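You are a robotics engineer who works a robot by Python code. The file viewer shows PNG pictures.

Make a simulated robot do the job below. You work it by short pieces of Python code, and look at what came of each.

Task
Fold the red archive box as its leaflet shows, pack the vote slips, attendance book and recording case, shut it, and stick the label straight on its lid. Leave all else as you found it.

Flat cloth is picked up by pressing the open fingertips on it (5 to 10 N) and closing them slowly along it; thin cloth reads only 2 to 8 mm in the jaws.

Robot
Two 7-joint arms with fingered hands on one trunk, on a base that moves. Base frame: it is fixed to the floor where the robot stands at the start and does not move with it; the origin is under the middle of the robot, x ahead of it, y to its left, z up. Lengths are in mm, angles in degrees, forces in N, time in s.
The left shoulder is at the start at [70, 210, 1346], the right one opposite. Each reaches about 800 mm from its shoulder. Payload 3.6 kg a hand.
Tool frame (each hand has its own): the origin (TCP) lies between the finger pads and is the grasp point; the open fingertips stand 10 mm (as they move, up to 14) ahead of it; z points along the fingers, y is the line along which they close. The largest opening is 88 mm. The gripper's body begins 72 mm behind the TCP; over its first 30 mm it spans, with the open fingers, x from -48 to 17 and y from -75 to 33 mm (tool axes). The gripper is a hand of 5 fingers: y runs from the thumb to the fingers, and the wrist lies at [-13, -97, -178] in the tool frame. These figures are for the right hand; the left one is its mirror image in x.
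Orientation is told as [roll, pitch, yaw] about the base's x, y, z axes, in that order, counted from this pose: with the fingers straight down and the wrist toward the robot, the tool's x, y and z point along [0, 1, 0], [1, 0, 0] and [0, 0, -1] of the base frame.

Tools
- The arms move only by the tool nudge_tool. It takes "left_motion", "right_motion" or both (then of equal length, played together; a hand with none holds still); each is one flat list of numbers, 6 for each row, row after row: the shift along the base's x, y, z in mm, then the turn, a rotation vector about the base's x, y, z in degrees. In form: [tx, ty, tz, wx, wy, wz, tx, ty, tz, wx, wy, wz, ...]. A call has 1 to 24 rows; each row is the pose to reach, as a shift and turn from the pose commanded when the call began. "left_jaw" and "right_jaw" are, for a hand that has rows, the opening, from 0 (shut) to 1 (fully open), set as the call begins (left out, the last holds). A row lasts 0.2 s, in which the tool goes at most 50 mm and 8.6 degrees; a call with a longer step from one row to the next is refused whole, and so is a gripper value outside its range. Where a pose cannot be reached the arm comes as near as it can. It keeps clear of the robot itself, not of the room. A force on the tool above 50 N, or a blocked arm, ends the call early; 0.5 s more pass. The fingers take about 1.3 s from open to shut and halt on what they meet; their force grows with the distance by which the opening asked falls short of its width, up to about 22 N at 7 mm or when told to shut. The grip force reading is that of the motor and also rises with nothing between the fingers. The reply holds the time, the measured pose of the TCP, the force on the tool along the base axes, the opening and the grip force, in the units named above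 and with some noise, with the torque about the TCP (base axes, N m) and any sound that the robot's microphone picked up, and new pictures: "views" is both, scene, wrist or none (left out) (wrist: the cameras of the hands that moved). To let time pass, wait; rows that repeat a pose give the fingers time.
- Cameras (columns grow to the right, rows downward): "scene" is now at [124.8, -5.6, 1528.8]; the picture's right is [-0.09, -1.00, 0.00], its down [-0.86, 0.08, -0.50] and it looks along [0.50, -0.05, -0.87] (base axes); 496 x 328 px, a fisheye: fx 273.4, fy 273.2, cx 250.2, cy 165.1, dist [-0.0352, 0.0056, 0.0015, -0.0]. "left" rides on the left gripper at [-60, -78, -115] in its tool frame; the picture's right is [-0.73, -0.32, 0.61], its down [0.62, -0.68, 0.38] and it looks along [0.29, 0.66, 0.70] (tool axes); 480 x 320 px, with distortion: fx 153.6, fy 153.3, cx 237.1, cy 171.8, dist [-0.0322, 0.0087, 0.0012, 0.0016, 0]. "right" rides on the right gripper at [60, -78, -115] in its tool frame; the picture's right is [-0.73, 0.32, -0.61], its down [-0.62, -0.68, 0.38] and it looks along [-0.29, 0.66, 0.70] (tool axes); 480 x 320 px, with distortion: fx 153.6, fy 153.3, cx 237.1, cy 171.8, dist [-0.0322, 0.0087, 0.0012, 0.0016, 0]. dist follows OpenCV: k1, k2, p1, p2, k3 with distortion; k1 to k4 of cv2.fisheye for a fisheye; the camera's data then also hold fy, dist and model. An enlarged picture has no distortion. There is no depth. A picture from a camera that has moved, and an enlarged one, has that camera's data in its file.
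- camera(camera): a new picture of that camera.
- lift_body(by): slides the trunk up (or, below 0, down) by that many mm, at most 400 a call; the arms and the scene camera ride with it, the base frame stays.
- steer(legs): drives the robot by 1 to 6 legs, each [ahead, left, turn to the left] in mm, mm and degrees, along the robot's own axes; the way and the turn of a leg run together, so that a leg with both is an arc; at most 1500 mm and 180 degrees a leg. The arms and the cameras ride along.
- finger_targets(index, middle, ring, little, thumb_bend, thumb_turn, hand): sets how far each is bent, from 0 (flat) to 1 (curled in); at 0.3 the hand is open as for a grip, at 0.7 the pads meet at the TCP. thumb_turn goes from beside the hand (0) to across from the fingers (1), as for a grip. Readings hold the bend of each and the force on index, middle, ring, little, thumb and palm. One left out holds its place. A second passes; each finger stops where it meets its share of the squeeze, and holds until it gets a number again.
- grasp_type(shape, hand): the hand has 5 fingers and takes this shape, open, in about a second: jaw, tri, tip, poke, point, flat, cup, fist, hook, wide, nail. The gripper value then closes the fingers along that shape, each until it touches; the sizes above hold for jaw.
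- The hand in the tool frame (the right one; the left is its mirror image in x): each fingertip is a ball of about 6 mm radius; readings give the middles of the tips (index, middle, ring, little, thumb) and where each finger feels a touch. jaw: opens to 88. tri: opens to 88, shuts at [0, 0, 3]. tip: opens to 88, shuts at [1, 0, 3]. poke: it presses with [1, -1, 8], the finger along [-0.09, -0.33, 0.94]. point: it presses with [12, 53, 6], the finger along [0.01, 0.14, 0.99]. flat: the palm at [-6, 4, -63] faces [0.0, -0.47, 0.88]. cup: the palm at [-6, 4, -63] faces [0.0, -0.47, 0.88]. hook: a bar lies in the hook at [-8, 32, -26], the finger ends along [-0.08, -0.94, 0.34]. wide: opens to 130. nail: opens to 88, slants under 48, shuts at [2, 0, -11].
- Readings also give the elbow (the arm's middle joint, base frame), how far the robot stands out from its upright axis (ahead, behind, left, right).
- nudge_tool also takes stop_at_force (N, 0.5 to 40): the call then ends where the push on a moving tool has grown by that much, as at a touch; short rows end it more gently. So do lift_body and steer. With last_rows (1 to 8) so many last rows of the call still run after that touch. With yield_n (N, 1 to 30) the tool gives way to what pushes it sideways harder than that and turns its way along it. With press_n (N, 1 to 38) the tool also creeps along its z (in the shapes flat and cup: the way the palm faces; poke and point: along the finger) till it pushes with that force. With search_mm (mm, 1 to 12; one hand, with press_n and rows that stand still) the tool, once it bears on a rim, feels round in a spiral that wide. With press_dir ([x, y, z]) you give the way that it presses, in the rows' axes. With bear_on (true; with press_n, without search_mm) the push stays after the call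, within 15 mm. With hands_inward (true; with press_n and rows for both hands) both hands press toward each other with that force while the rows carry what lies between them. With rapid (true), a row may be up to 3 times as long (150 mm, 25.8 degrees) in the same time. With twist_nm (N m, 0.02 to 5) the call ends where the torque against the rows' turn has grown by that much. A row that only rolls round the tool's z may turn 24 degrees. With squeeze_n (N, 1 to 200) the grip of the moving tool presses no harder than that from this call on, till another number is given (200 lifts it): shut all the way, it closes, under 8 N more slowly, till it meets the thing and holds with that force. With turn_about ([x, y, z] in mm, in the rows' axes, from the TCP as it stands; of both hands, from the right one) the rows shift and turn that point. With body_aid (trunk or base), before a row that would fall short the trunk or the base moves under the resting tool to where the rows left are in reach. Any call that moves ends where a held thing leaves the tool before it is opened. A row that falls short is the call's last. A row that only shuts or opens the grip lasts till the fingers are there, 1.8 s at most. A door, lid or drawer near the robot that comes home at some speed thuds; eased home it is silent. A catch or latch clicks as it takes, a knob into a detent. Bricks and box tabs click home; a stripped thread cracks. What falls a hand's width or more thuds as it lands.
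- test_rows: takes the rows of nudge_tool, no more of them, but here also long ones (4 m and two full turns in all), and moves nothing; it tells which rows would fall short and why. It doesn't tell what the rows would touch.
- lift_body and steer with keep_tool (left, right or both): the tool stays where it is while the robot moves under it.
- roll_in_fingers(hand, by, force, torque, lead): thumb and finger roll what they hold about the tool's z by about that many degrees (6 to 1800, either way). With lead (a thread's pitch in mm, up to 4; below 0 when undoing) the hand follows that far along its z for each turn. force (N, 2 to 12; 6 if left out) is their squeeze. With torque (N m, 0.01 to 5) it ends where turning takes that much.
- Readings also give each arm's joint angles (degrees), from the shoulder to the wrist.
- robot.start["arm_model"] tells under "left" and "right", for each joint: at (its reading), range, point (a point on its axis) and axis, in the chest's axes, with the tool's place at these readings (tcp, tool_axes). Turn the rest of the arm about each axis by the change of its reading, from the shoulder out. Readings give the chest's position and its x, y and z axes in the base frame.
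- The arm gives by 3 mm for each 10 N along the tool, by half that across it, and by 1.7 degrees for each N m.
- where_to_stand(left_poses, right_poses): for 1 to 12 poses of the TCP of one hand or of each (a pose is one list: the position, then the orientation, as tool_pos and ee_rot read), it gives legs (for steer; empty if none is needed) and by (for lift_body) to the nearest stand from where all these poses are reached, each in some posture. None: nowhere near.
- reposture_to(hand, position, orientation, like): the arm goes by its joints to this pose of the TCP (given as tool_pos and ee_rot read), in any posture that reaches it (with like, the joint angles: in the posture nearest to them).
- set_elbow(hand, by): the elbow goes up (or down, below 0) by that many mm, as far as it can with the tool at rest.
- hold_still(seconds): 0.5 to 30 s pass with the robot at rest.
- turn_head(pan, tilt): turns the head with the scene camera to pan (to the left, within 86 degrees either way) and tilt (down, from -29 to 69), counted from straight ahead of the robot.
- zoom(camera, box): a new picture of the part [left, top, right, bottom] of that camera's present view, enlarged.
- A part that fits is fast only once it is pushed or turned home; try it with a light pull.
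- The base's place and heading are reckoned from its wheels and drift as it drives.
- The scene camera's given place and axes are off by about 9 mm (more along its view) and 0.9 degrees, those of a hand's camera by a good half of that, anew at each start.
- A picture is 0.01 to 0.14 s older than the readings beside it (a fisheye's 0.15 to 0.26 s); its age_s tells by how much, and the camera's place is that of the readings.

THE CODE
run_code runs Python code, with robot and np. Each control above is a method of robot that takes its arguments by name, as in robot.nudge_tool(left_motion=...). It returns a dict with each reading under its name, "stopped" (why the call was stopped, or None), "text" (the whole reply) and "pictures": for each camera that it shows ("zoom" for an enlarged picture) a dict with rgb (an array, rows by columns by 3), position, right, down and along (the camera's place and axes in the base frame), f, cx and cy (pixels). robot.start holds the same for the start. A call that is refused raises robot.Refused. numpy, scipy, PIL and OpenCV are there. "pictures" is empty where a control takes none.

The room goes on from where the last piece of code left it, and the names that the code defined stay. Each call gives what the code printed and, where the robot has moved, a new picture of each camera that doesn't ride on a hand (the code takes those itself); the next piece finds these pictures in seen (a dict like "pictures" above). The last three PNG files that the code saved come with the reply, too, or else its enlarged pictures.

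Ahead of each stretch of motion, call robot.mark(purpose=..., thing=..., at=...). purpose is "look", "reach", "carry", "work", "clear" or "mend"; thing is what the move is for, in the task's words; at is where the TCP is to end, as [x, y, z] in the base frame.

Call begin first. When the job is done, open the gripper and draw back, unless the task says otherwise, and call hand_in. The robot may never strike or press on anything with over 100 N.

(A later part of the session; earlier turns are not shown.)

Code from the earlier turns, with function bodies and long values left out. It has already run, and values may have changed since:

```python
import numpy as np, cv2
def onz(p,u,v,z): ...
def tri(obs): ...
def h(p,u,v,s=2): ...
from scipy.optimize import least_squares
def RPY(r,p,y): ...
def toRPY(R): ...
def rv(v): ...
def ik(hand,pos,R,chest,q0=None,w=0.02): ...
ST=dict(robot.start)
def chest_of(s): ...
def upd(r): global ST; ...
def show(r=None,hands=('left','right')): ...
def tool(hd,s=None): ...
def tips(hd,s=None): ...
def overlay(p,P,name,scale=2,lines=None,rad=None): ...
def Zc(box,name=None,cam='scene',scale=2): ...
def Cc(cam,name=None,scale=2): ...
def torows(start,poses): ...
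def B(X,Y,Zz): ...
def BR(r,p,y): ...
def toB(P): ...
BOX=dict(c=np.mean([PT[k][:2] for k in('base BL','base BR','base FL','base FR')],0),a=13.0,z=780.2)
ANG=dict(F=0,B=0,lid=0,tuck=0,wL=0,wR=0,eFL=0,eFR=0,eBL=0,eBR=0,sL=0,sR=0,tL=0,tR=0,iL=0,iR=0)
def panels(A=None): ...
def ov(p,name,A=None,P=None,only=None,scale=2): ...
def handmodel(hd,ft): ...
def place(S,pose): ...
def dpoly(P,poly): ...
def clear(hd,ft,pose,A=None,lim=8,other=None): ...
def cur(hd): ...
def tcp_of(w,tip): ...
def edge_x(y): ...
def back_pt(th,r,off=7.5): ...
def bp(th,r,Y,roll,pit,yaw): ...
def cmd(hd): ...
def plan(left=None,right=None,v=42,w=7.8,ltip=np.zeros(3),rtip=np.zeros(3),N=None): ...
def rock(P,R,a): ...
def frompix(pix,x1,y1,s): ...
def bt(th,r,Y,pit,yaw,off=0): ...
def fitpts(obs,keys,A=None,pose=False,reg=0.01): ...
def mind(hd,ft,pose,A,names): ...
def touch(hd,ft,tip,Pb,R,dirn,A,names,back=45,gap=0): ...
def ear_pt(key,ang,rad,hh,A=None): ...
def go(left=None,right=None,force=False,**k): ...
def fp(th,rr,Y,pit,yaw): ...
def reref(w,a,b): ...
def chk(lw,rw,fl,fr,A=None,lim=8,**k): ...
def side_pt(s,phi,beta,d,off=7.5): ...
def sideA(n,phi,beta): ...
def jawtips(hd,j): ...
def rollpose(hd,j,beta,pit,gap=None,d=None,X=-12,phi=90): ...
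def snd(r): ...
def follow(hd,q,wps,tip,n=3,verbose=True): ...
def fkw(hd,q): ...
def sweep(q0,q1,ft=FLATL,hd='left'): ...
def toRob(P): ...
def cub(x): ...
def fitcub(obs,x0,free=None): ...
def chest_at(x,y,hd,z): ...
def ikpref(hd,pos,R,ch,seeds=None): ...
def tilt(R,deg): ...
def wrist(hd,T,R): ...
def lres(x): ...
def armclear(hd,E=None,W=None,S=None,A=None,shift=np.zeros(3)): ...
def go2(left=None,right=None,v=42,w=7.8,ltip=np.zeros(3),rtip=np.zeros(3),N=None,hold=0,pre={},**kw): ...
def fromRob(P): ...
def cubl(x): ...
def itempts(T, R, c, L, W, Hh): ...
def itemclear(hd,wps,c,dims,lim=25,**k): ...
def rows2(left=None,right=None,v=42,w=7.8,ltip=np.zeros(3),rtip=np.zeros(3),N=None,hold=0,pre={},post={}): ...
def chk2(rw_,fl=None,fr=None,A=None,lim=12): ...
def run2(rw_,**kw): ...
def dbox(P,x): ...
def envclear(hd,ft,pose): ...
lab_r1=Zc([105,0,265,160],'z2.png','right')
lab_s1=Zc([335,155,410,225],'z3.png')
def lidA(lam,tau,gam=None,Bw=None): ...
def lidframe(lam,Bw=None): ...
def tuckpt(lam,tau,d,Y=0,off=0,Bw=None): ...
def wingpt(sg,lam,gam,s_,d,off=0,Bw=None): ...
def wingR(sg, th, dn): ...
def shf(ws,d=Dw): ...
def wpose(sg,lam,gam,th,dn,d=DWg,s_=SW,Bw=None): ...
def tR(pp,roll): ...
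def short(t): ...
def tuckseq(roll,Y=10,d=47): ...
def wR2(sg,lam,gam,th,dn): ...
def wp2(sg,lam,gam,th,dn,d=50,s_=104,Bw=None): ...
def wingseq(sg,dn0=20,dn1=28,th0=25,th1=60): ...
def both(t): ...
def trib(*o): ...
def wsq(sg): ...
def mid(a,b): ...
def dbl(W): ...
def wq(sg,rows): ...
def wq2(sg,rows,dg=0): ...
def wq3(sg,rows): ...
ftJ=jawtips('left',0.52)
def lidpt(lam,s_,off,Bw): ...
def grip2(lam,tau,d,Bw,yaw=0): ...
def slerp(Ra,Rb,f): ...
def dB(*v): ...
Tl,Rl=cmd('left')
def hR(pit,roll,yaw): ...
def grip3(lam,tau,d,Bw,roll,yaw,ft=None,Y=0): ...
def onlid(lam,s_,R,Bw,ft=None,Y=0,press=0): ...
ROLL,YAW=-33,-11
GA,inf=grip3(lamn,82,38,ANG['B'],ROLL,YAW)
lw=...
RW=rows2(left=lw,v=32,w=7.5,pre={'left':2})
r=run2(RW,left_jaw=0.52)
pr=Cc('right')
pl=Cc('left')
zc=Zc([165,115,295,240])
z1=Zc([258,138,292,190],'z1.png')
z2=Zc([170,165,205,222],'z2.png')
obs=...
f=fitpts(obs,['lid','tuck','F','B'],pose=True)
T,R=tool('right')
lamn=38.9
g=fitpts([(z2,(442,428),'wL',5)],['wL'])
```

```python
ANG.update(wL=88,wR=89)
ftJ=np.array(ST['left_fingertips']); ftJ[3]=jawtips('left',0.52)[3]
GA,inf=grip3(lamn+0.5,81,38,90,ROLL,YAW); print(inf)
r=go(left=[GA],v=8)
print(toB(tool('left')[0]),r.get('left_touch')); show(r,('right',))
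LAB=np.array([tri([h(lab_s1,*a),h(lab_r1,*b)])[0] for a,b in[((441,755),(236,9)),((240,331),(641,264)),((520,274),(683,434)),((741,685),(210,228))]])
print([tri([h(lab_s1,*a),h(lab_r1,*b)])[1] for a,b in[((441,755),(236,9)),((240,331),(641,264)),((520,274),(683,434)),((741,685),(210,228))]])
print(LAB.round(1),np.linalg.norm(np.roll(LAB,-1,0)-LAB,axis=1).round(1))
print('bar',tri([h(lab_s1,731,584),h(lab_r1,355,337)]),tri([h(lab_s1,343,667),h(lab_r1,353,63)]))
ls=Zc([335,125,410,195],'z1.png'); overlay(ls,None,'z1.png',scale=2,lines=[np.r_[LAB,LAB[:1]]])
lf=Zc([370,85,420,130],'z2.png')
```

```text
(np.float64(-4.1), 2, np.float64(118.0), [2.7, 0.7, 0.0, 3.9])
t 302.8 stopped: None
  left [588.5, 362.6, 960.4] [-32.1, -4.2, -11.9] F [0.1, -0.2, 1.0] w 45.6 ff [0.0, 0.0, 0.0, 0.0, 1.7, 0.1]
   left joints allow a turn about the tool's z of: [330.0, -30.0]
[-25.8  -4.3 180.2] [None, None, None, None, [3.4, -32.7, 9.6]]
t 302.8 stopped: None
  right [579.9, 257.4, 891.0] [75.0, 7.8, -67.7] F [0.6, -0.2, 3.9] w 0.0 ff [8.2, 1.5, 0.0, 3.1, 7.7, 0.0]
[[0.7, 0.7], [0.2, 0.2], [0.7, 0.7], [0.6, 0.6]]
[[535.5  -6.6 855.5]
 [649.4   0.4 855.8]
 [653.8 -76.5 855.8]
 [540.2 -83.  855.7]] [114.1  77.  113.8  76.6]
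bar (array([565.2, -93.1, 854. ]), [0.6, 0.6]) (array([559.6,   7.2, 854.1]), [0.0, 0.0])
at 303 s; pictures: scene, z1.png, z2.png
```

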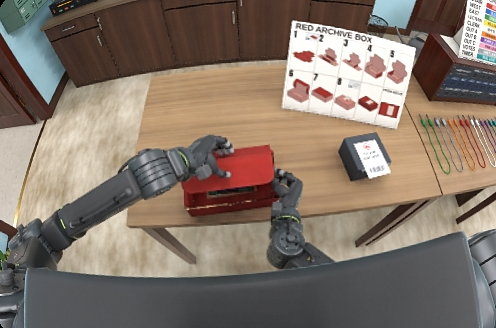

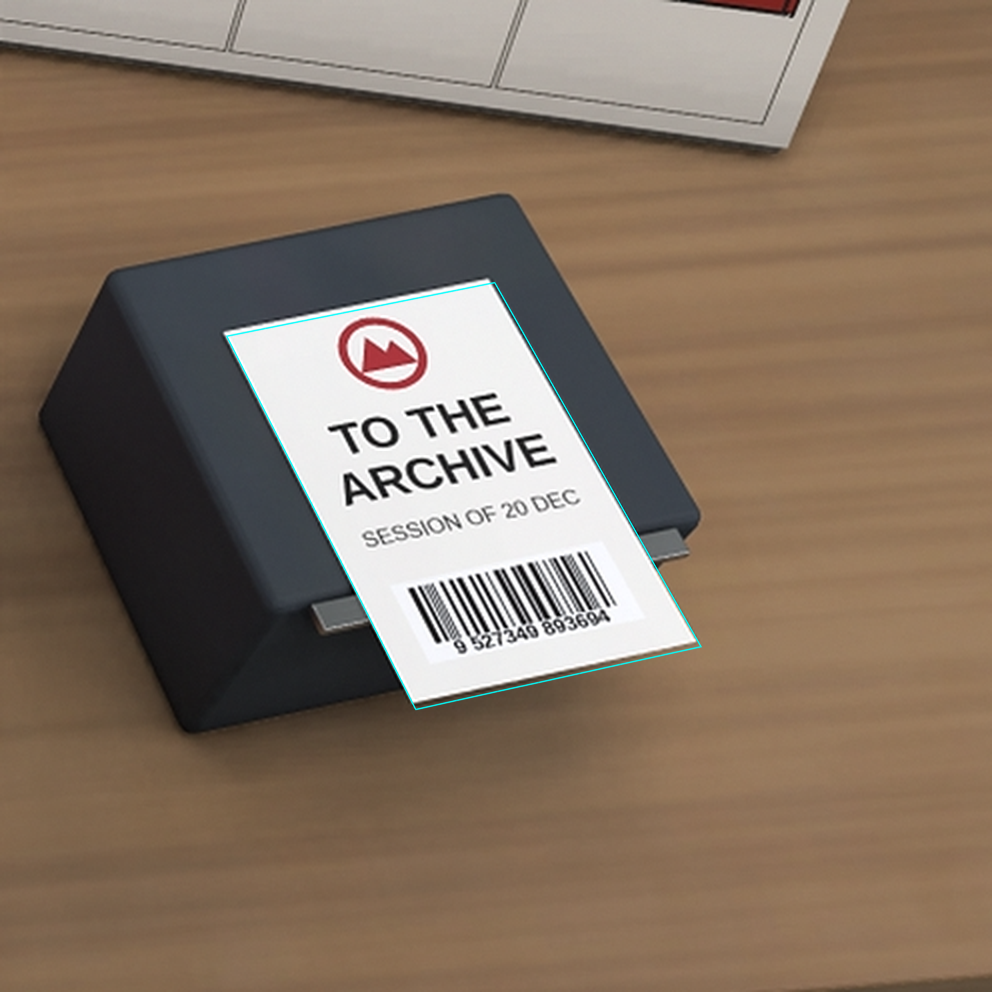

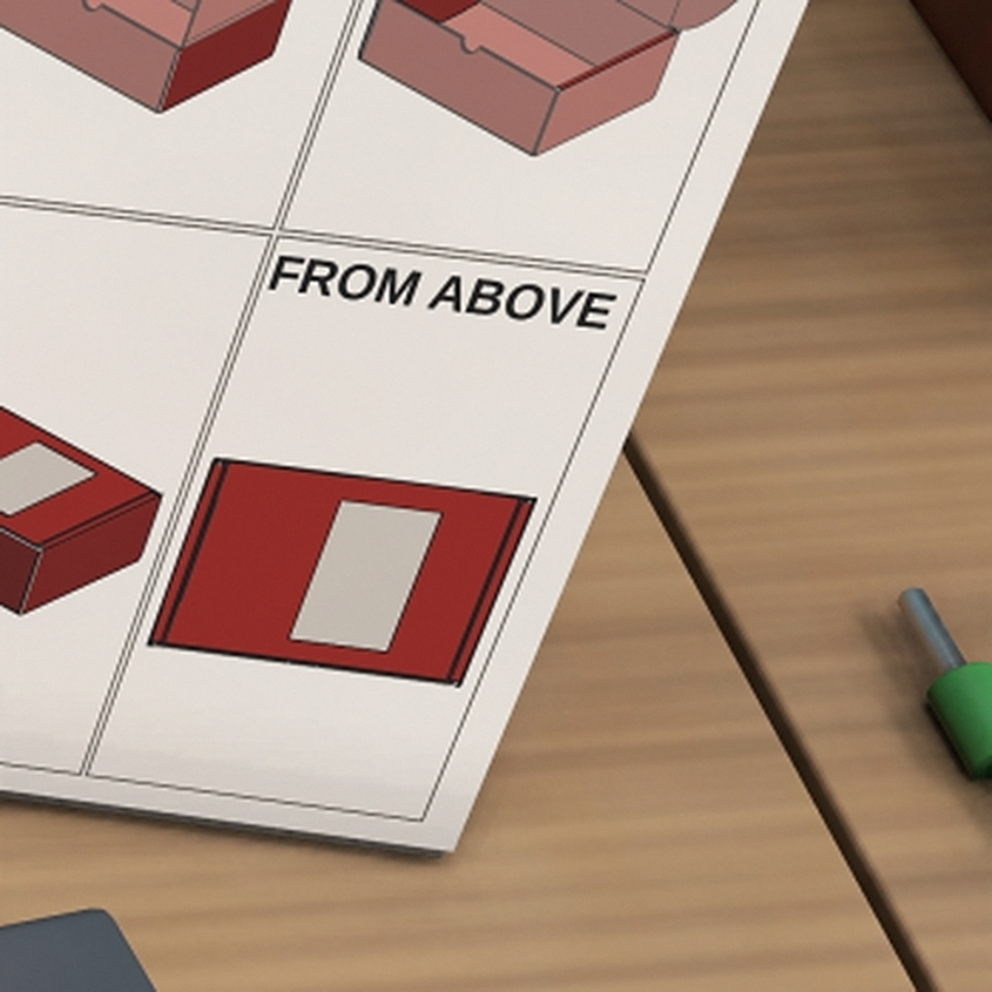

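```python
Hm,_=cv2.findHomography(np.array([(215,459),(537,499),(460,686),(149,644)],float),np.array([(76.5,121),(76.5,-121),(-76.5,-121),(-76.5,121)],float))
q=cv2.perspectiveTransform(np.array([[(341,500),(441,513),(388,652),(289,639)]],float),Hm)[0]; print(q.round(1),q.mean(0))
LAB2=LAB+[1.5,0.5,0]; Lf=(LAB2[0]+LAB2[3])/2; La=3.45
Rlab=RPY(0,-76,La); preLab=(Lf+rv([0,0,La])@[-38,0,4],Rlab)
Tr,Rr_=cmd('right')
rw=[(Tr+dB(-16,-5,4),Rr_),(Tr+dB(-20,-52,10),slerp(Rr_,Rlab,0.08)),(np.array([520,110,890.]),slerp(Rr_,Rlab,0.5)),(np.array([495,0,868.]),slerp(Rr_,Rlab,0.9)),preLab]
G=[grip3(*x,ROLL,YAW) for x in[(44,90,40,90),(50,99,42,89),(57,107,44,88)]]; print([g[1] for g in G])
lw=[g[0] for g in G]
RW=rows2(left=lw,right=rw,v=32,w=7,pre={'right':2,'left':6})
n=len(RW['left'][1]); print(n)
for i in range(n): print(i,clear('right',jawtips('right',0.42),RW['right'][1][i],lim=8,other=place(handmodel('left',ftJ),RW['left'][1][i])),envclear('right',jawtips('right',0.42),RW['right'][1][i]))
print(both(robot.test_rows(**{hd+'_motion':torows(*v) for hd,v in RW.items()})['text']))
o=follow('right',np.array(ST['right_joint angles']),rw,np.zeros(3))
```

```text
[[ 57.1  18.3]
 [ 56.8 -57.1]
 [-57.1 -58.7]
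 [-57.3  17.8]] [ -0.1 -19.9]
[(np.float64(-13.9), 2, np.float64(116.3), [1.4, 0.2, -0.0, 3.8]), (np.float64(-24.5), 1, np.float64(118.5), [0.5, 0.0, 0.2, 4.0]), (np.float64(-35.1), 0, np.float64(124.3), [-0.0, 0.1, 0.6, 4.3])]
18
0 other:thbS-thb=85 (182, 309)
1 other:thbS-thb=85 (182, 310)
2 other:thbS-thb=89 (179, 323)
3 other:thbS-thb=115 (150, 318)
4 other:thbS-thb=143 (124, 313)
5 other:thbS-thb=164 (106, 312)
6 other:thbS-thb=182 (95, 313)
7 other:cam-thb=196 (87, 315)
8 other:cam-thb=208 (80, 317)
9 other:cam-thb=222 (75, 318)
10 other:cam-thb=238 (68, 317)
11 other:cam-cam=256 (65, 317)
12 other:cam-cam=275 (64, 316)
13 other:cam-cam=297 (67, 315)
14 other:cam-cam=322 (69, 311)
15 other:cam-cam=351 (69, 303)
16 other:cam-thb=376 (66, 292)
17 other:cam-thb=390 (63, 285)
right hand would fall short: row 17, 18 (row 17: joint 6, 7 at its end (1 is at the shoulder); short by 19.0 mm and 3.0 degrees; another posture of the arm reaches the la
   [-15.2  15.1 -41.4 107.8 -71.1 -54.5 169.4] 0.0 0.0 [161.   90.9 984.1]
   [-22.1  27.4 -36.  113.  -80.2 -53.3 170. ] 0.0 0.0 [ 131.    27.9 1011.9]
   [-20.4  38.4 -42.4 109.1 -90.1 -63.4 170. ] 1.2 1.1 [ 143.5  -21.9 1036. ]
   [-10.3  50.4 -59.2 100.9 -94.8 -79.  170. ] 0.4 0.3 [ 184.5  -70.3 1066.4]
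   [ -17.1   51.3  -49.    90.  -109.9  -79.   170. ] 0.6 0.4 [ 164.6  -74.  1074.9]
   [ -17.7   52.1  -40.7   75.1 -121.4  -79.   170. ] 5.5 4.2 [ 166.9  -79.2 1079.9]
at 303 s; pictures: scene
```

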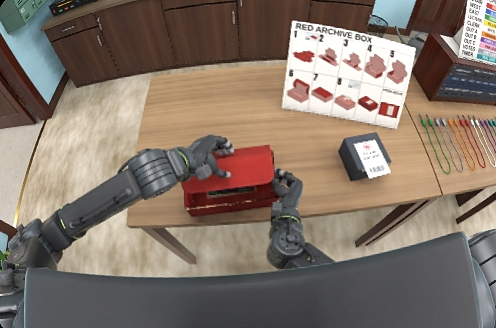

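```python
cp,cR=chest_of(ST)
for dz in(0,-100):
  for nm,(T,R) in {'pre':preLab,'pick':(Lf+[12,0,0],Rlab),'place':(B(-45,-20,92),BR(0,-76,0))}.items():
    for q0 in([-20,30,-10,90,30,55,10],[-10,10,-10,90,0,55,30]):
        q,e,a,J=ik('right',T,R,(cp+[0,0,dz],cR),np.array(q0,float)); print(dz,nm,q.round(),round(e,1),round(a,1),J[3].round())
qa=ik('right',*rw[1],(cp,cR),np.array(ST['right_joint angles']))[0]
qb=ik('right',*preLab,(cp,cR),np.array([-20,30,-10,90,30,55,10.]))[0]
for t_ in np.linspace(0,1,9):
    T,R,P=fkw('right',qa+(qb-qa)*t_); print(T.round(),np.round(toRPY(R)),(R@[0,.6,.8]).round(2),(qa+(qb-qa)*t_).round())
```

```text
0 pre [-25.  34.  -8.  69.  26.  71.  11.] 0.0 0.0 [ 131.  -16. 1036.]
0 pre [-25.  22.  10.  69.   3.  68.  24.] 0.0 0.0 [ 124.   33. 1012.]
0 pick [-16.  33. -11.  63.  25.  68.  12.] 0.0 0.0 [ 169.  -11. 1022.]
0 pick [-16.  23.   7.  63.   3.  66.  23.] 0.0 0.0 [ 164.   31. 1001.]
0 place [-17. -10. -26.  72.  13.  59. -29.] 0.0 0.0 [163. 217. 986.]
0 place [-21. -21. -10.  72. -11.  59. -15.] 0.0 0.0 [ 156.  266. 1004.]
-100 pre [-41.  38.   6.  97.  30.  56.   8.] 0.0 0.0 [ 74. -35. 982.]
-100 pre [-37.  21.  20.  97.   2.  51.  30.] 0.0 0.0 [ 67.  36. 939.]
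-100 pick [-31.  39.   1.  93.  31.  51.   7.] 0.0 0.0 [111. -38. 962.]
-100 pick [-28.  23.  16.  93.   2.  47.  29.] 0.0 0.0 [106.  28. 922.]
-100 place [-27. -11. -27.  99.  10.  40. -34.] 0.0 0.0 [114. 229. 904.]
-100 place [-31. -21. -18.  99. -12.  40. -17.] 0.0 0.0 [106. 275. 925.]
[560. 205. 903.] [ 74.   0. -67.] [ 0.9 -0.2 -0.2] [-20.  24. -38. 114. -74. -54. 169.]
[551. 218. 833.] [ 58.  -2. -51.] [ 0.9 -0.1 -0.4] [-21.  25. -34. 108. -61. -38. 149.]
[532. 223. 785.] [ 50.  -2. -35.] [ 0.9  0.1 -0.5] [-21.  26. -31. 102. -49. -23. 130.]
[514. 217. 760.] [ 47.  -5. -22.] [ 0.8  0.3 -0.5] [-22.  28. -27.  97. -36.  -7. 110.]
[505. 199. 755.] [ 47. -12. -13.] [ 0.8  0.4 -0.4] [-22.  29. -23.  91. -24.   9.  90.]
[505. 164. 766.] [ 46. -25.  -9.] [ 0.9  0.5 -0.3] [-23.  30. -20.  85. -11.  24.  70.]
[511. 112. 788.] [ 42. -41.  -9.] [ 0.9  0.4 -0.1] [-24.  32. -16.  80.   1.  40.  50.]
[514.  40. 820.] [ 32. -59. -10.] [0.9 0.2 0.2] [-24.  33. -12.  74.  13.  56.  31.]
[501. -47. 860.] [  0. -76.   3.] [0.9 0.1 0.4] [-25.  34.  -8.  69.  26.  71.  11.]
at 303 s; pictures: none, as the robot has not moved
```

```python
def viaq(hd,qs,Ps):
    out=[]
    for q,P in zip(qs,Ps):
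        def res(x): return np.r_[fkw(hd,np.r_[x,q[4:]])[0]-P,0.3*(x-q[:4])]
        x=least_squares(res,q[:4]).x; T,R,_=fkw(hd,np.r_[x,q[4:]]); out.append((np.array(P,float),R)); print(np.r_[x,q[4:]].round(),np.round(toRPY(R)),(T-P).round())
    return out
ts=[0.2,0.4,0.6,0.8]; Ps=[(535,170,900),(512,125,897),(498,70,888),(494,10,874)]
via=viaq('right',[qa+(qb-qa)*t_ for t_ in ts],Ps)
rw=[(Tr+dB(-16,-5,4),Rr_),(Tr+dB(-20,-50,10),slerp(Rr_,via[0][1],0.25))]+via+[preLab]
RW=rows2(left=lw,right=rw,v=32,w=8,pre={'right':2,'left':6})
n=len(RW['left'][1]); print(n)
for i in range(n): print(i,clear('right',jawtips('right',0.42),RW['right'][1][i],lim=15,other=place(handmodel('left',ftJ),RW['left'][1][i])),envclear('right',jawtips('right',0.42),RW['right'][1][i]))
if n<=24: print(both(robot.test_rows(**{hd+'_motion':torows(*v) for hd,v in RW.items()})['text']))
o=follow('right',np.array(ST['right_joint angles']),rw,np.zeros(3))
```

```text
[-31.  34. -21. 123. -54. -29. 137.] [ 58. -10. -43.] [ 0.  0. -0.]
[-40.  37.  -5. 120. -34.  -4. 106.] [ 47. -20. -22.] [ 1.  0. -1.]
[-42.  38.   4. 109. -14.  21.  74.] [ 39. -35. -10.] [ 1.  0. -1.]
[-37.  39.   1.  90.   6.  46.  42.] [ 28. -54.  -3.] [ 1.  0. -0.]
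21
0 wR:idx=15 wR:thb=14 eFR:ring=15 eFR:lit=14 sR:ring=10 sR:lit=10 tR:ring=10 tR:lit=10 other:thbS-thb=85 (182, 309)
1 wR:idx=15 wR:thb=14 eFR:ring=15 eFR:lit=14 sR:ring=10 sR:lit=10 tR:ring=10 tR:lit=10 other:thbS-thb=85 (182, 310)
2 wR:thb=12 sR:lit=15 tR:lit=15 other:thbS-thb=89 (180, 323)
3 wR:thb=8 other:thbS-thb=115 (150, 317)
4 other:thb-thb=140 (126, 312)
5 other:thb-thb=154 (114, 313)
6 other:thb-thb=166 (107, 315)
7 other:thb-thb=178 (99, 316)
8 other:thb-thb=194 (91, 317)
9 other:thb-thb=211 (85, 317)
10 other:thb-thb=231 (76, 316)
11 other:idx-idx=251 (68, 315)
12 other:idx-idx=273 (60, 311)
13 other:idx-idx=294 (57, 307)
14 other:idx-idx=316 (56, 303)
15 other:idx-idx=336 (59, 298)
16 other:idx-idx=352 (61, 296)
17 other:idx-idx=367 (64, 292)
18 other:idx-idx=380 (64, 289)
19 other:idx-idx=388 (64, 286)
20 other:cam-thb=390 (63, 285)
ok
   [-15.2  15.1 -41.4 107.8 -71.1 -54.5 169.4] 0.0 0.0 [161.   90.9 984.1]
   [-19.8  34.3 -37.8 118.9 -62.6 -48.4 161.5] 0.0 0.0 [ 145.1   -5.2 1024.6]
   [-21.4  47.5 -37.  122.7 -58.5 -42.  152.8] 0.0 0.0 [ 149.9  -61.8 1066.9]
   [-24.9  60.7 -34.3 121.4 -70.9 -32.7 160.4] 0.0 0.0 [ 158.3 -107.7 1121. ]
   [-21.7  72.2 -42.7 116.6 -90.1 -40.  170. ] 5.8 5.1 [ 182.1 -135.9 1167.7]
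   [  49.7   70.4 -133.4  102.7  -90.8  -79.   170. ] 9.1 7.2 [ 284.5 -138.6 1185.7]
   [   2.6   68.2  -77.2   88.6 -105.5  -79.   170. ] 6.4 5.0 [ 217.3 -126.5 1140.5]
   [ -17.7   52.1  -40.7   75.1 -121.4  -79.   170. ] 5.5 4.2 [ 166.9  -79.2 1079.9]
at 303 s; pictures: scene
```

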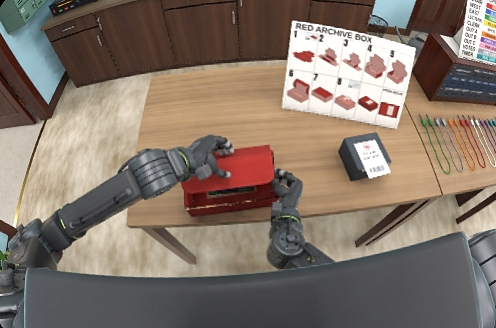

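```python
ps=RW['right'][1][2:]
more=[(Lf+[12,0,0],Rlab),(Lf+[0,0,45],Rlab),(np.array([545,150,915.]),BR(0,-76,2)),(B(-45,-20,125),BR(0,-76,0)),(B(-45,-20,92),BR(0,-76,0))]
far=[(B(-35,170,170),Rl)]
print(len(ps),robot.test_rows(right_motion=torows(RW['right'][0],ps+more))['text'][:500])
print(robot.test_rows(right_motion=torows(RW['right'][0],ps+[(preLab[0],preLab[1]@rv([0,0,-60]))]))['text'][:200])
print(robot.test_rows(right_motion=torows(RW['right'][0],ps+[(preLab[0],preLab[1]@rv([0,0,40]))]))['text'][:200])
```

```text
19 every row is in reach
right fingertips at the last pose, as now bent (base frame): [[573.0, 354.0, 874.0], [571.0, 339.0, 876.0], [568.0, 324.0, 874.0], [557.0, 314.0, 875.0], [570.0, 349.0, 865.0]]
every row is in reach
right fingertips at the last pose, as now bent (base frame): [[504.0, -40.0, 854.0], [505.0, -47.0, 868.0], [506.0, -56.0, 880.0], [499.0, -64.0, 891.0], [503.0, -51.0, 854.0]]
every row is in reach
right fingertips at the last pose, as now bent (base frame): [[507.0, -43.0, 865.0], [503.0, -55.0, 857.0], [498.0, -66.0, 847.0], [487.0, -73.0, 841.0], [503.0, -40.0, 855.0]]
at 303 s; pictures: scene
```

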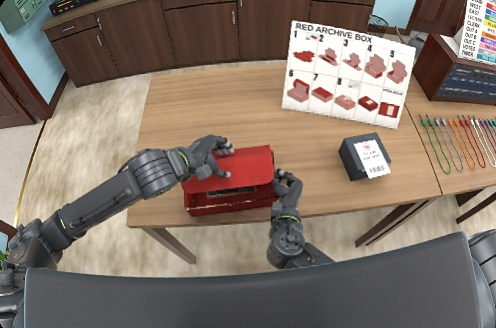

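```python
robot.mark(purpose='work',thing='lid and tuck flap of the red archive box',at=lw[-1][0].round().tolist())
r=run2(RW,right_jaw=0.42)
print(toB(tool('left')[0]),r.get('left_touch'),r['left_torque'],ST['right_joint angles'],ST['left_joint angles'])
A=lidA(57,107,88,88); pl=Cc('left'); ov(pl,'l.png',A); zc=Zc([165,125,295,240]); ov(zc,'o.png',A); pr=Cc('right'); overlay(pr,None,'r.png',scale=2,lines=[np.r_[LAB2,LAB2[:1]]])
```

```text
t 309.2 stopped: None
  left [567.9, 363.2, 913.6] [-25.5, -34.2, -14.4] F [-2.7, -0.2, 3.2] w 45.5 ff [0.1, 0.7, 0.0, 0.1, 2.8, 0.0]
  right [501.7, -45.8, 859.1] [0.4, -76.3, 2.9] F [-0.2, -0.8, -0.5] w 36.5 ff [0.0, 0.1, 0.0, 0.1, 0.1, 0.0]
   []
[-46.4  -4.1 133.4] [None, [8.8, 24.9, 6.3], None, None, [3.2, -30.0, 8.5]] [0.01, 0.07, 0.03] [-19.9, 9.8, 28.9, 68.4, -21.4, 70.3, 38.3] [0.1, 38.5, -52.1, 119.6, -39.8, -28.7, 88.0]
at 309 s; pictures: scene, l.png, o.png, r.png
```

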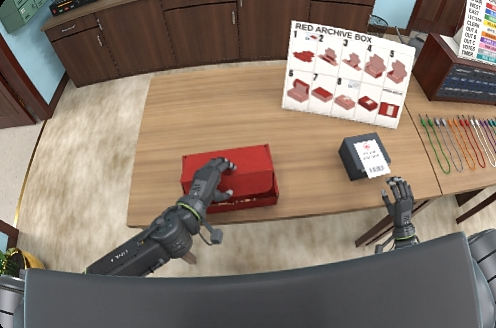

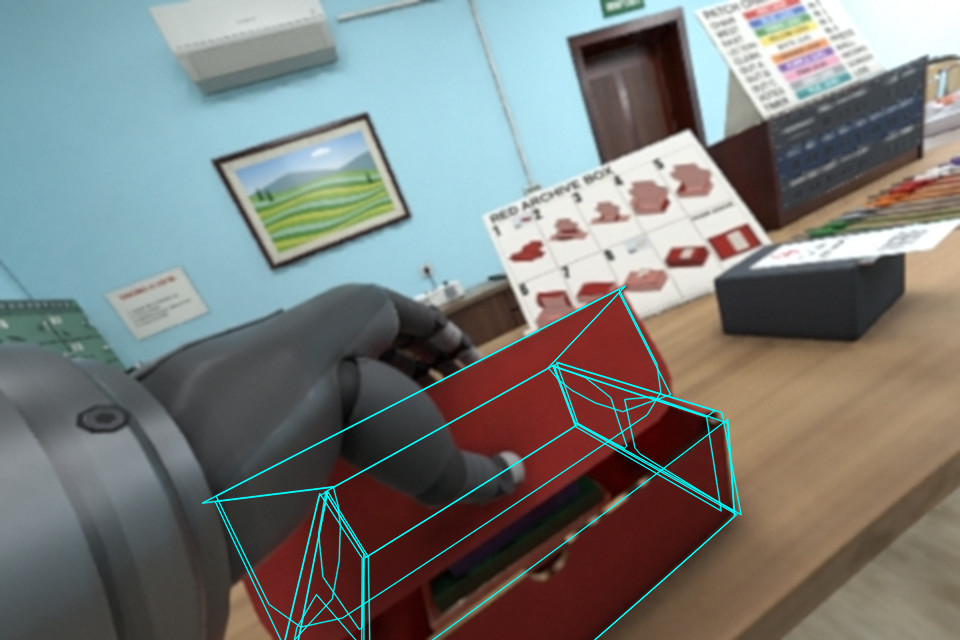

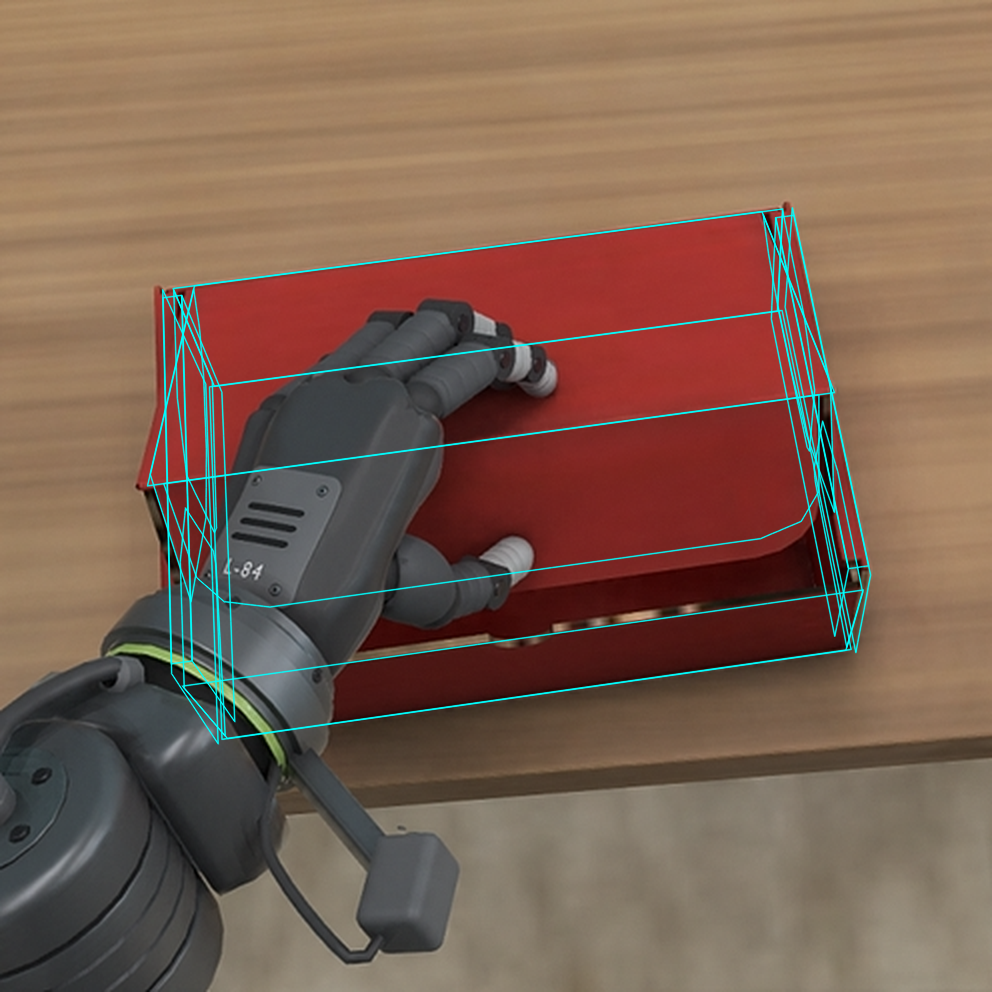

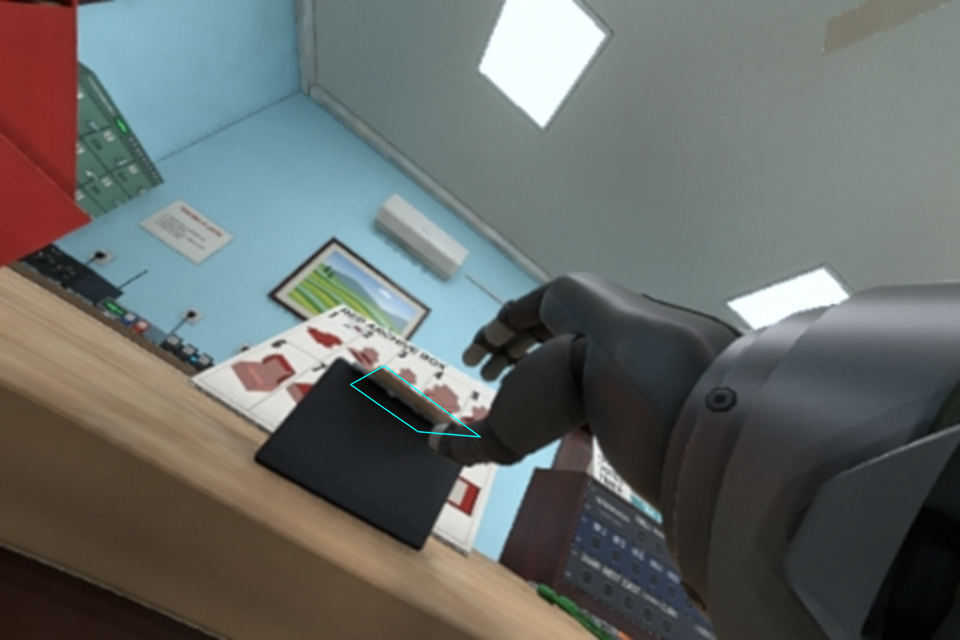

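```python
zl=Zc([190,130,385,320],'z2.png','left')
obs=[(zc,(138,488),'lid',2),(zc,(830,391),'lid',1),(zc,(420,648),'F',1,2),(zc,(740,603),'F',1,2),(zc,(400,714),'F',3,0),(zc,(750,662),'F',3,0),(zc,(560,584),'tuck',3,4),(zc,(740,557),'tuck',3,4),(zc,(300,270),'B',1,2),(zc,(700,219),'B',1,2),(zc,(788,204),'sR',2),(zc,(158,288),'sL',2)]
f=fitpts(obs,['lid','tuck','F','B'],A=A,pose=True); lamn=f['B']+f['lid']-90
ov(zl,'z2.png',{**A,**f}); 
tip=tuckpt(lamn,f['tuck'],66,0,1.5,f['B']); L_=lidframe(lamn,f['B'])[0]; print(lamn,tip,'tip X at rim',L_[0]-np.linalg.norm(tip-L_),'front wall inner',panels(f)['F'][1][0]+1.5)
T,R=tool('left'); th=toB(T+R@np.array(r['left_touch'][4])); Hh=tuckpt(lamn,f['tuck'],0,0,0,f['B']); print(th,np.linalg.norm((th-Hh)[[0,2]]),toB(tips('left')).round(1))
```

```text
{'lid': 58.6, 'tuck': 100.1, 'F': 85.6, 'B': 88.4} res [ 1.2 -0.6 -0.4  0.3  0.1 -0.1  0.8  0.2 -0.3  0.3  0.5 -0.1 -0.5  0.8 -0.2  0.4] {'c': array([615. , 368.2]), 'a': np.float64(-0.845567004023346), 'z': 780.2}
57.0 [-73.3   0.   93.3] tip X at rim -74.64253499215519 front wall inner -79.13884856732119
[-66.3  -1.8 109.1] 48.797032730648155 [[-25.1 -17.2 149. ]
 [-18.   -6.5 143.8]
 [-13.6   7.8 141.5]
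 [ -9.6  23.  145. ]
 [-70.9  -2.1 115.8]]
at 309 s; pictures: z2.png
```

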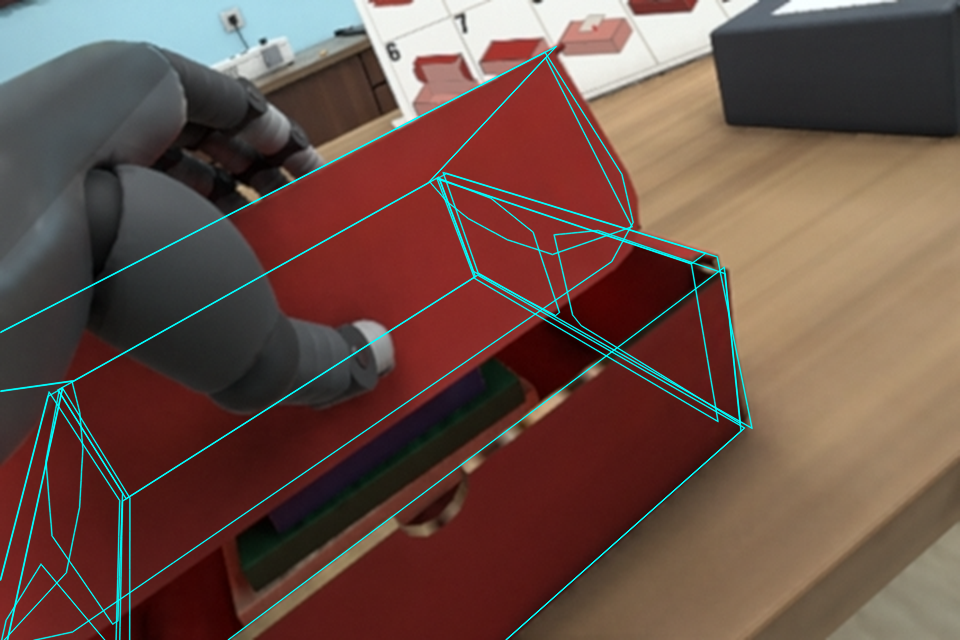

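```python
ANG.update(f)
def about(pose,Pw,axis,deg):
    Rm=rv(np.array(axis)*deg); return (Pw+Rm@(pose[0]-Pw),Rm@pose[1])
ey=rv([0,0,BOX['a']])@[0,1,0]; Lw=B(*L_); c0=cmd('left'); Fw=tips('left')[1]
def close(dl,ex): return about(about(c0,Fw,-ey,ex),Lw,-ey,dl)
lw=[close(3,2.5),close(7,3.5),close(11.5,3.5)]
for x,dl in zip(lw,(3,7,11.5)): print(toB(x[0]).round(1),clear('left',ST['left_fingertips'],x,lidA(lamn+dl,103,88,88.4),lim=8))
r=go(left=lw,v=7,w=3)
print(toB(tool('left')[0]),r.get('left_touch'),r['left_torque'])
A=lidA(68.5,103,88,88.4); zl=Zc([190,130,385,320],'z2.png','left'); zc=Zc([165,125,295,240],'z1.png'); ov(zc,'o.png',A)
```

```text
[-46.8  -4.9 124.2] lid:idx=0 lid:mid=0 lid:ring=1 lid:lit=6 tuck:thb=-3
[-49.8  -4.9 115. ] lid:idx=0 lid:mid=0 lid:ring=1 lid:lit=6 tuck:thb=-4
[-52.6  -4.9 104.9] F:thb=1 F:thbS=4 lid:idx=0 lid:mid=0 lid:ring=1 lid:lit=6 tuck:thb=-4
t 311.2 stopped: None
  left [560.8, 363.1, 886.6] [-20.5, -48.9, -17.5] F [-1.7, 1.0, 2.4] w 46.4 ff [0.4, 1.2, 0.0, 0.1, 2.3, 0.0]
   left joints allow a turn about the tool's z of: [250.0, -70.0]
[-54.1  -5.9 106.4] [[-5.2, 24.1, 6.0], [9.1, 23.9, 5.6], None, None, [5.2, -29.7, 8.5]] [-0.01, 0.05, 0.0]
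at 311 s; pictures: scene, z2.png, z1.png, o.png
```

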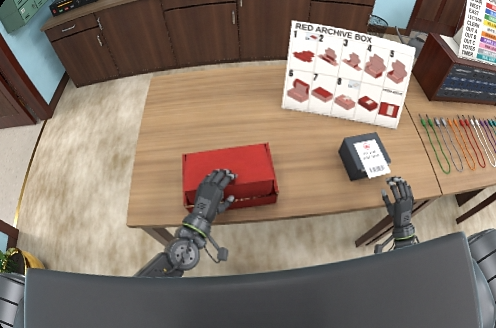

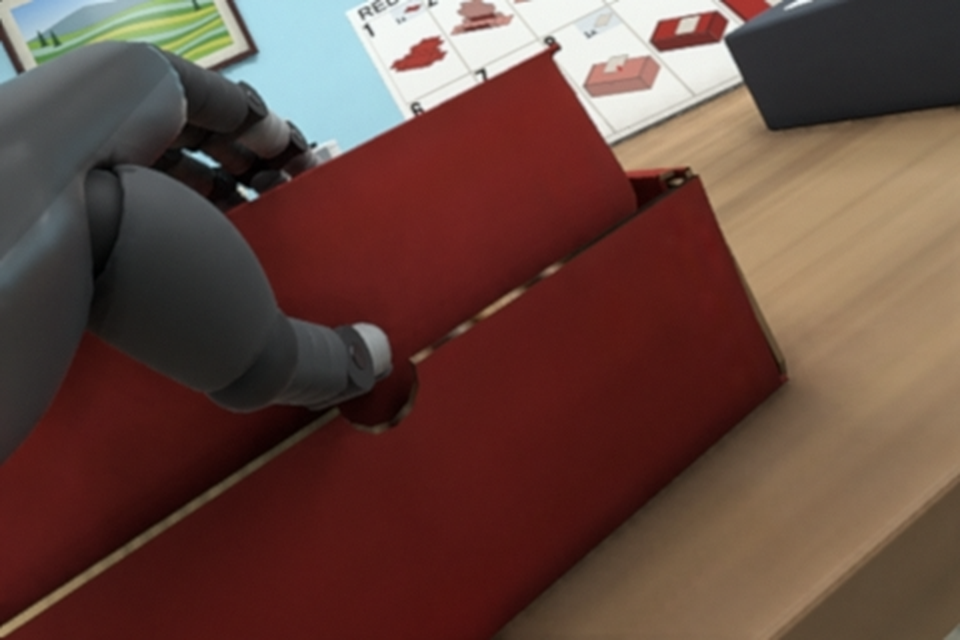

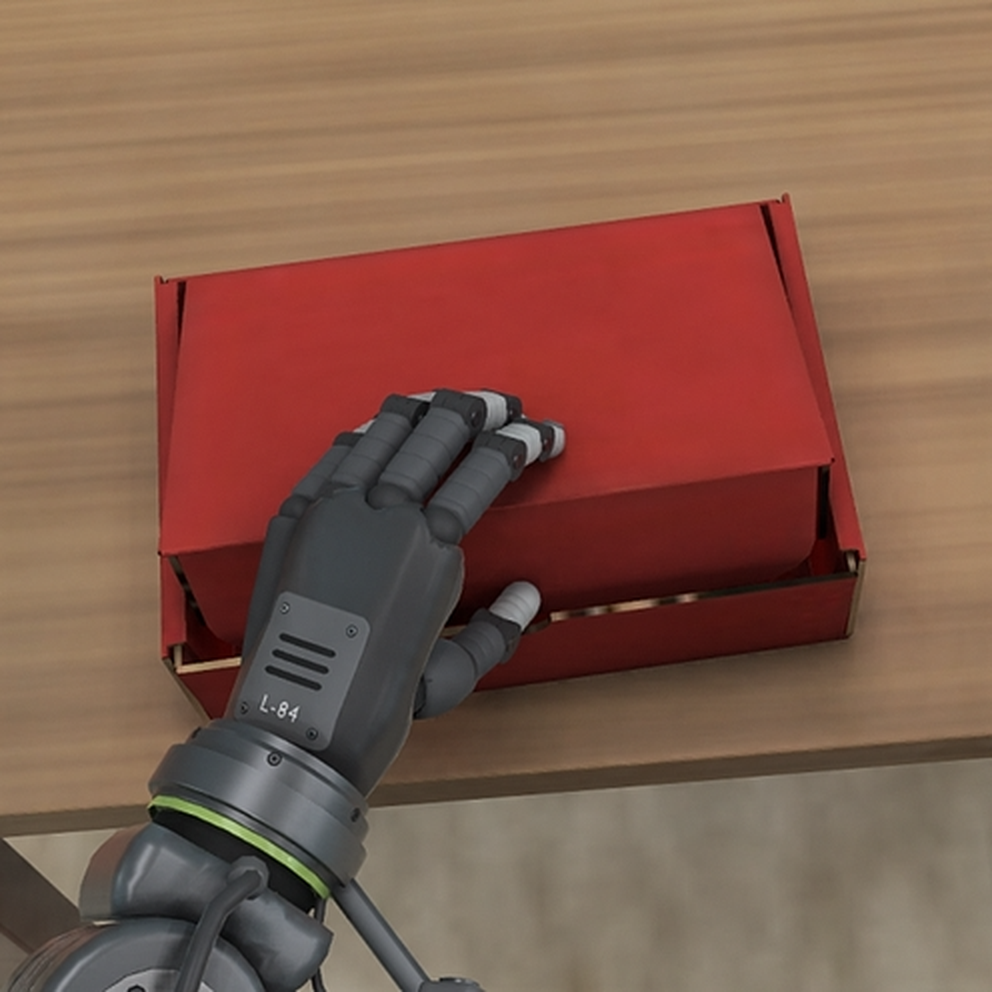

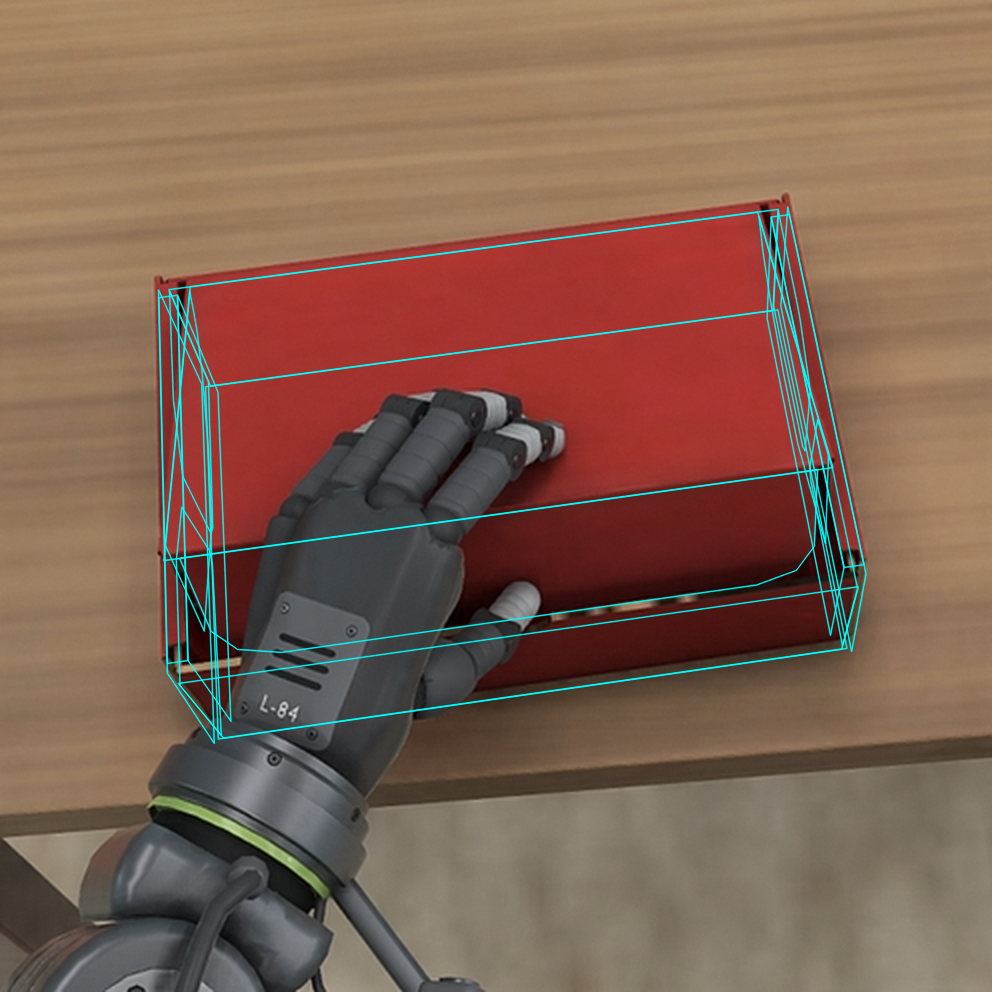

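```python
BOX.update(c=BOX['c']+[3.5,0.3]); ftc=np.array(ST['left_fingertips']); Ycur=toB(tool('left')[0])[1]
print(toB(tips('left')).round(1))
fin=[onlid(l,s_,hR(pp,ROLL,YAW),88.5,ft=ftc,Y=Ycur,press=0.5) for l,s_,pp in[(70.5,120,-38),(74,120,-26),(81,121,-16),(88,122,-11)]]
for (l,x) in zip((70.5,74,81,88),fin): print(toB(x[0]).round(1),clear('left',ftc,x,lidA(l,95,88,88.5),lim=12))
robot.mark(purpose='work',thing='lid of the red archive box',at=fin[-1][0].round().tolist())
r=go(left=fin,v=10,w=6)
print(toB(tool('left')[0]),r.get('left_touch'),toB(tips('left')).round(1))
r=upd(robot.nudge_tool(left_motion=[0]*6*5,press_n=9,press_dir=[0,0,-1])); show(r,('left',)); print(snd(r),toB(tips('left')).round(1))
zl=Zc([170,100,440,320],'z2.png','left'); zc=Zc([165,125,295,240],'z1.png'); pr=Cc('right','r.png')
```

```text
[[-38.9 -17.4 127.1]
 [-32.3  -6.9 124. ]
 [-27.5   7.4 122.9]
 [-24.6  22.6 127.2]
 [-74.6  -1.4  81.7]]
[-66.7  -6.3 110.2] F:thb=8 lid:idx=2 lid:mid=0 lid:ring=0 lid:lit=4 lid:idxS=12 tuck:idx=10 tuck:thb=9
[-70.7  -6.3 110.4] lid:idx=5 lid:mid=1 lid:ring=0 lid:lit=3
[-75.7  -6.3 102.4] lid:idx=8 lid:mid=3 lid:ring=-1 lid:lit=2
[-78.6  -6.3  90.8] lid:idx=10 lid:mid=3 lid:ring=0 lid:lit=1 lid:ringS=10 lid:litS=11
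t 313.5 stopped: None
  left [539.2, 362.6, 871.7] [-30.8, -10.9, -12.5] F [0.7, -1.1, 2.3] w 45.4 ff [0.0, 0.0, 2.5, 0.1, 0.0, 0.0]
   left joints allow a turn about the tool's z of: [310.0, 0.0]
[-79.2  -7.1  91.5] [None, None, [26.0, 28.8, 6.9], None, None] [[ -51.9  -18.    97.4]
 [ -49.8   -7.6   89.7]
 [ -46.5    6.4   85.3]
 [ -40.2   21.5   87.1]
 [-106.7   -1.6   83.2]]
t 314.9 stopped: None
  left [537.4, 362.8, 867.0] [-30.6, -10.9, -12.6] F [-1.4, -0.5, 2.7] w 45.4 ff [0.1, 0.0, 2.3, 0.0, 0.1, 0.0]
[] [[ -53.7  -17.9   92.6]
 [ -51.6   -7.4   85. ]
 [ -48.2    6.6   80.7]
 [ -42.    21.6   82.6]
 [-108.4   -1.4   78.4]]
at 315 s; pictures: scene, z2.png, z1.png, r.png
```

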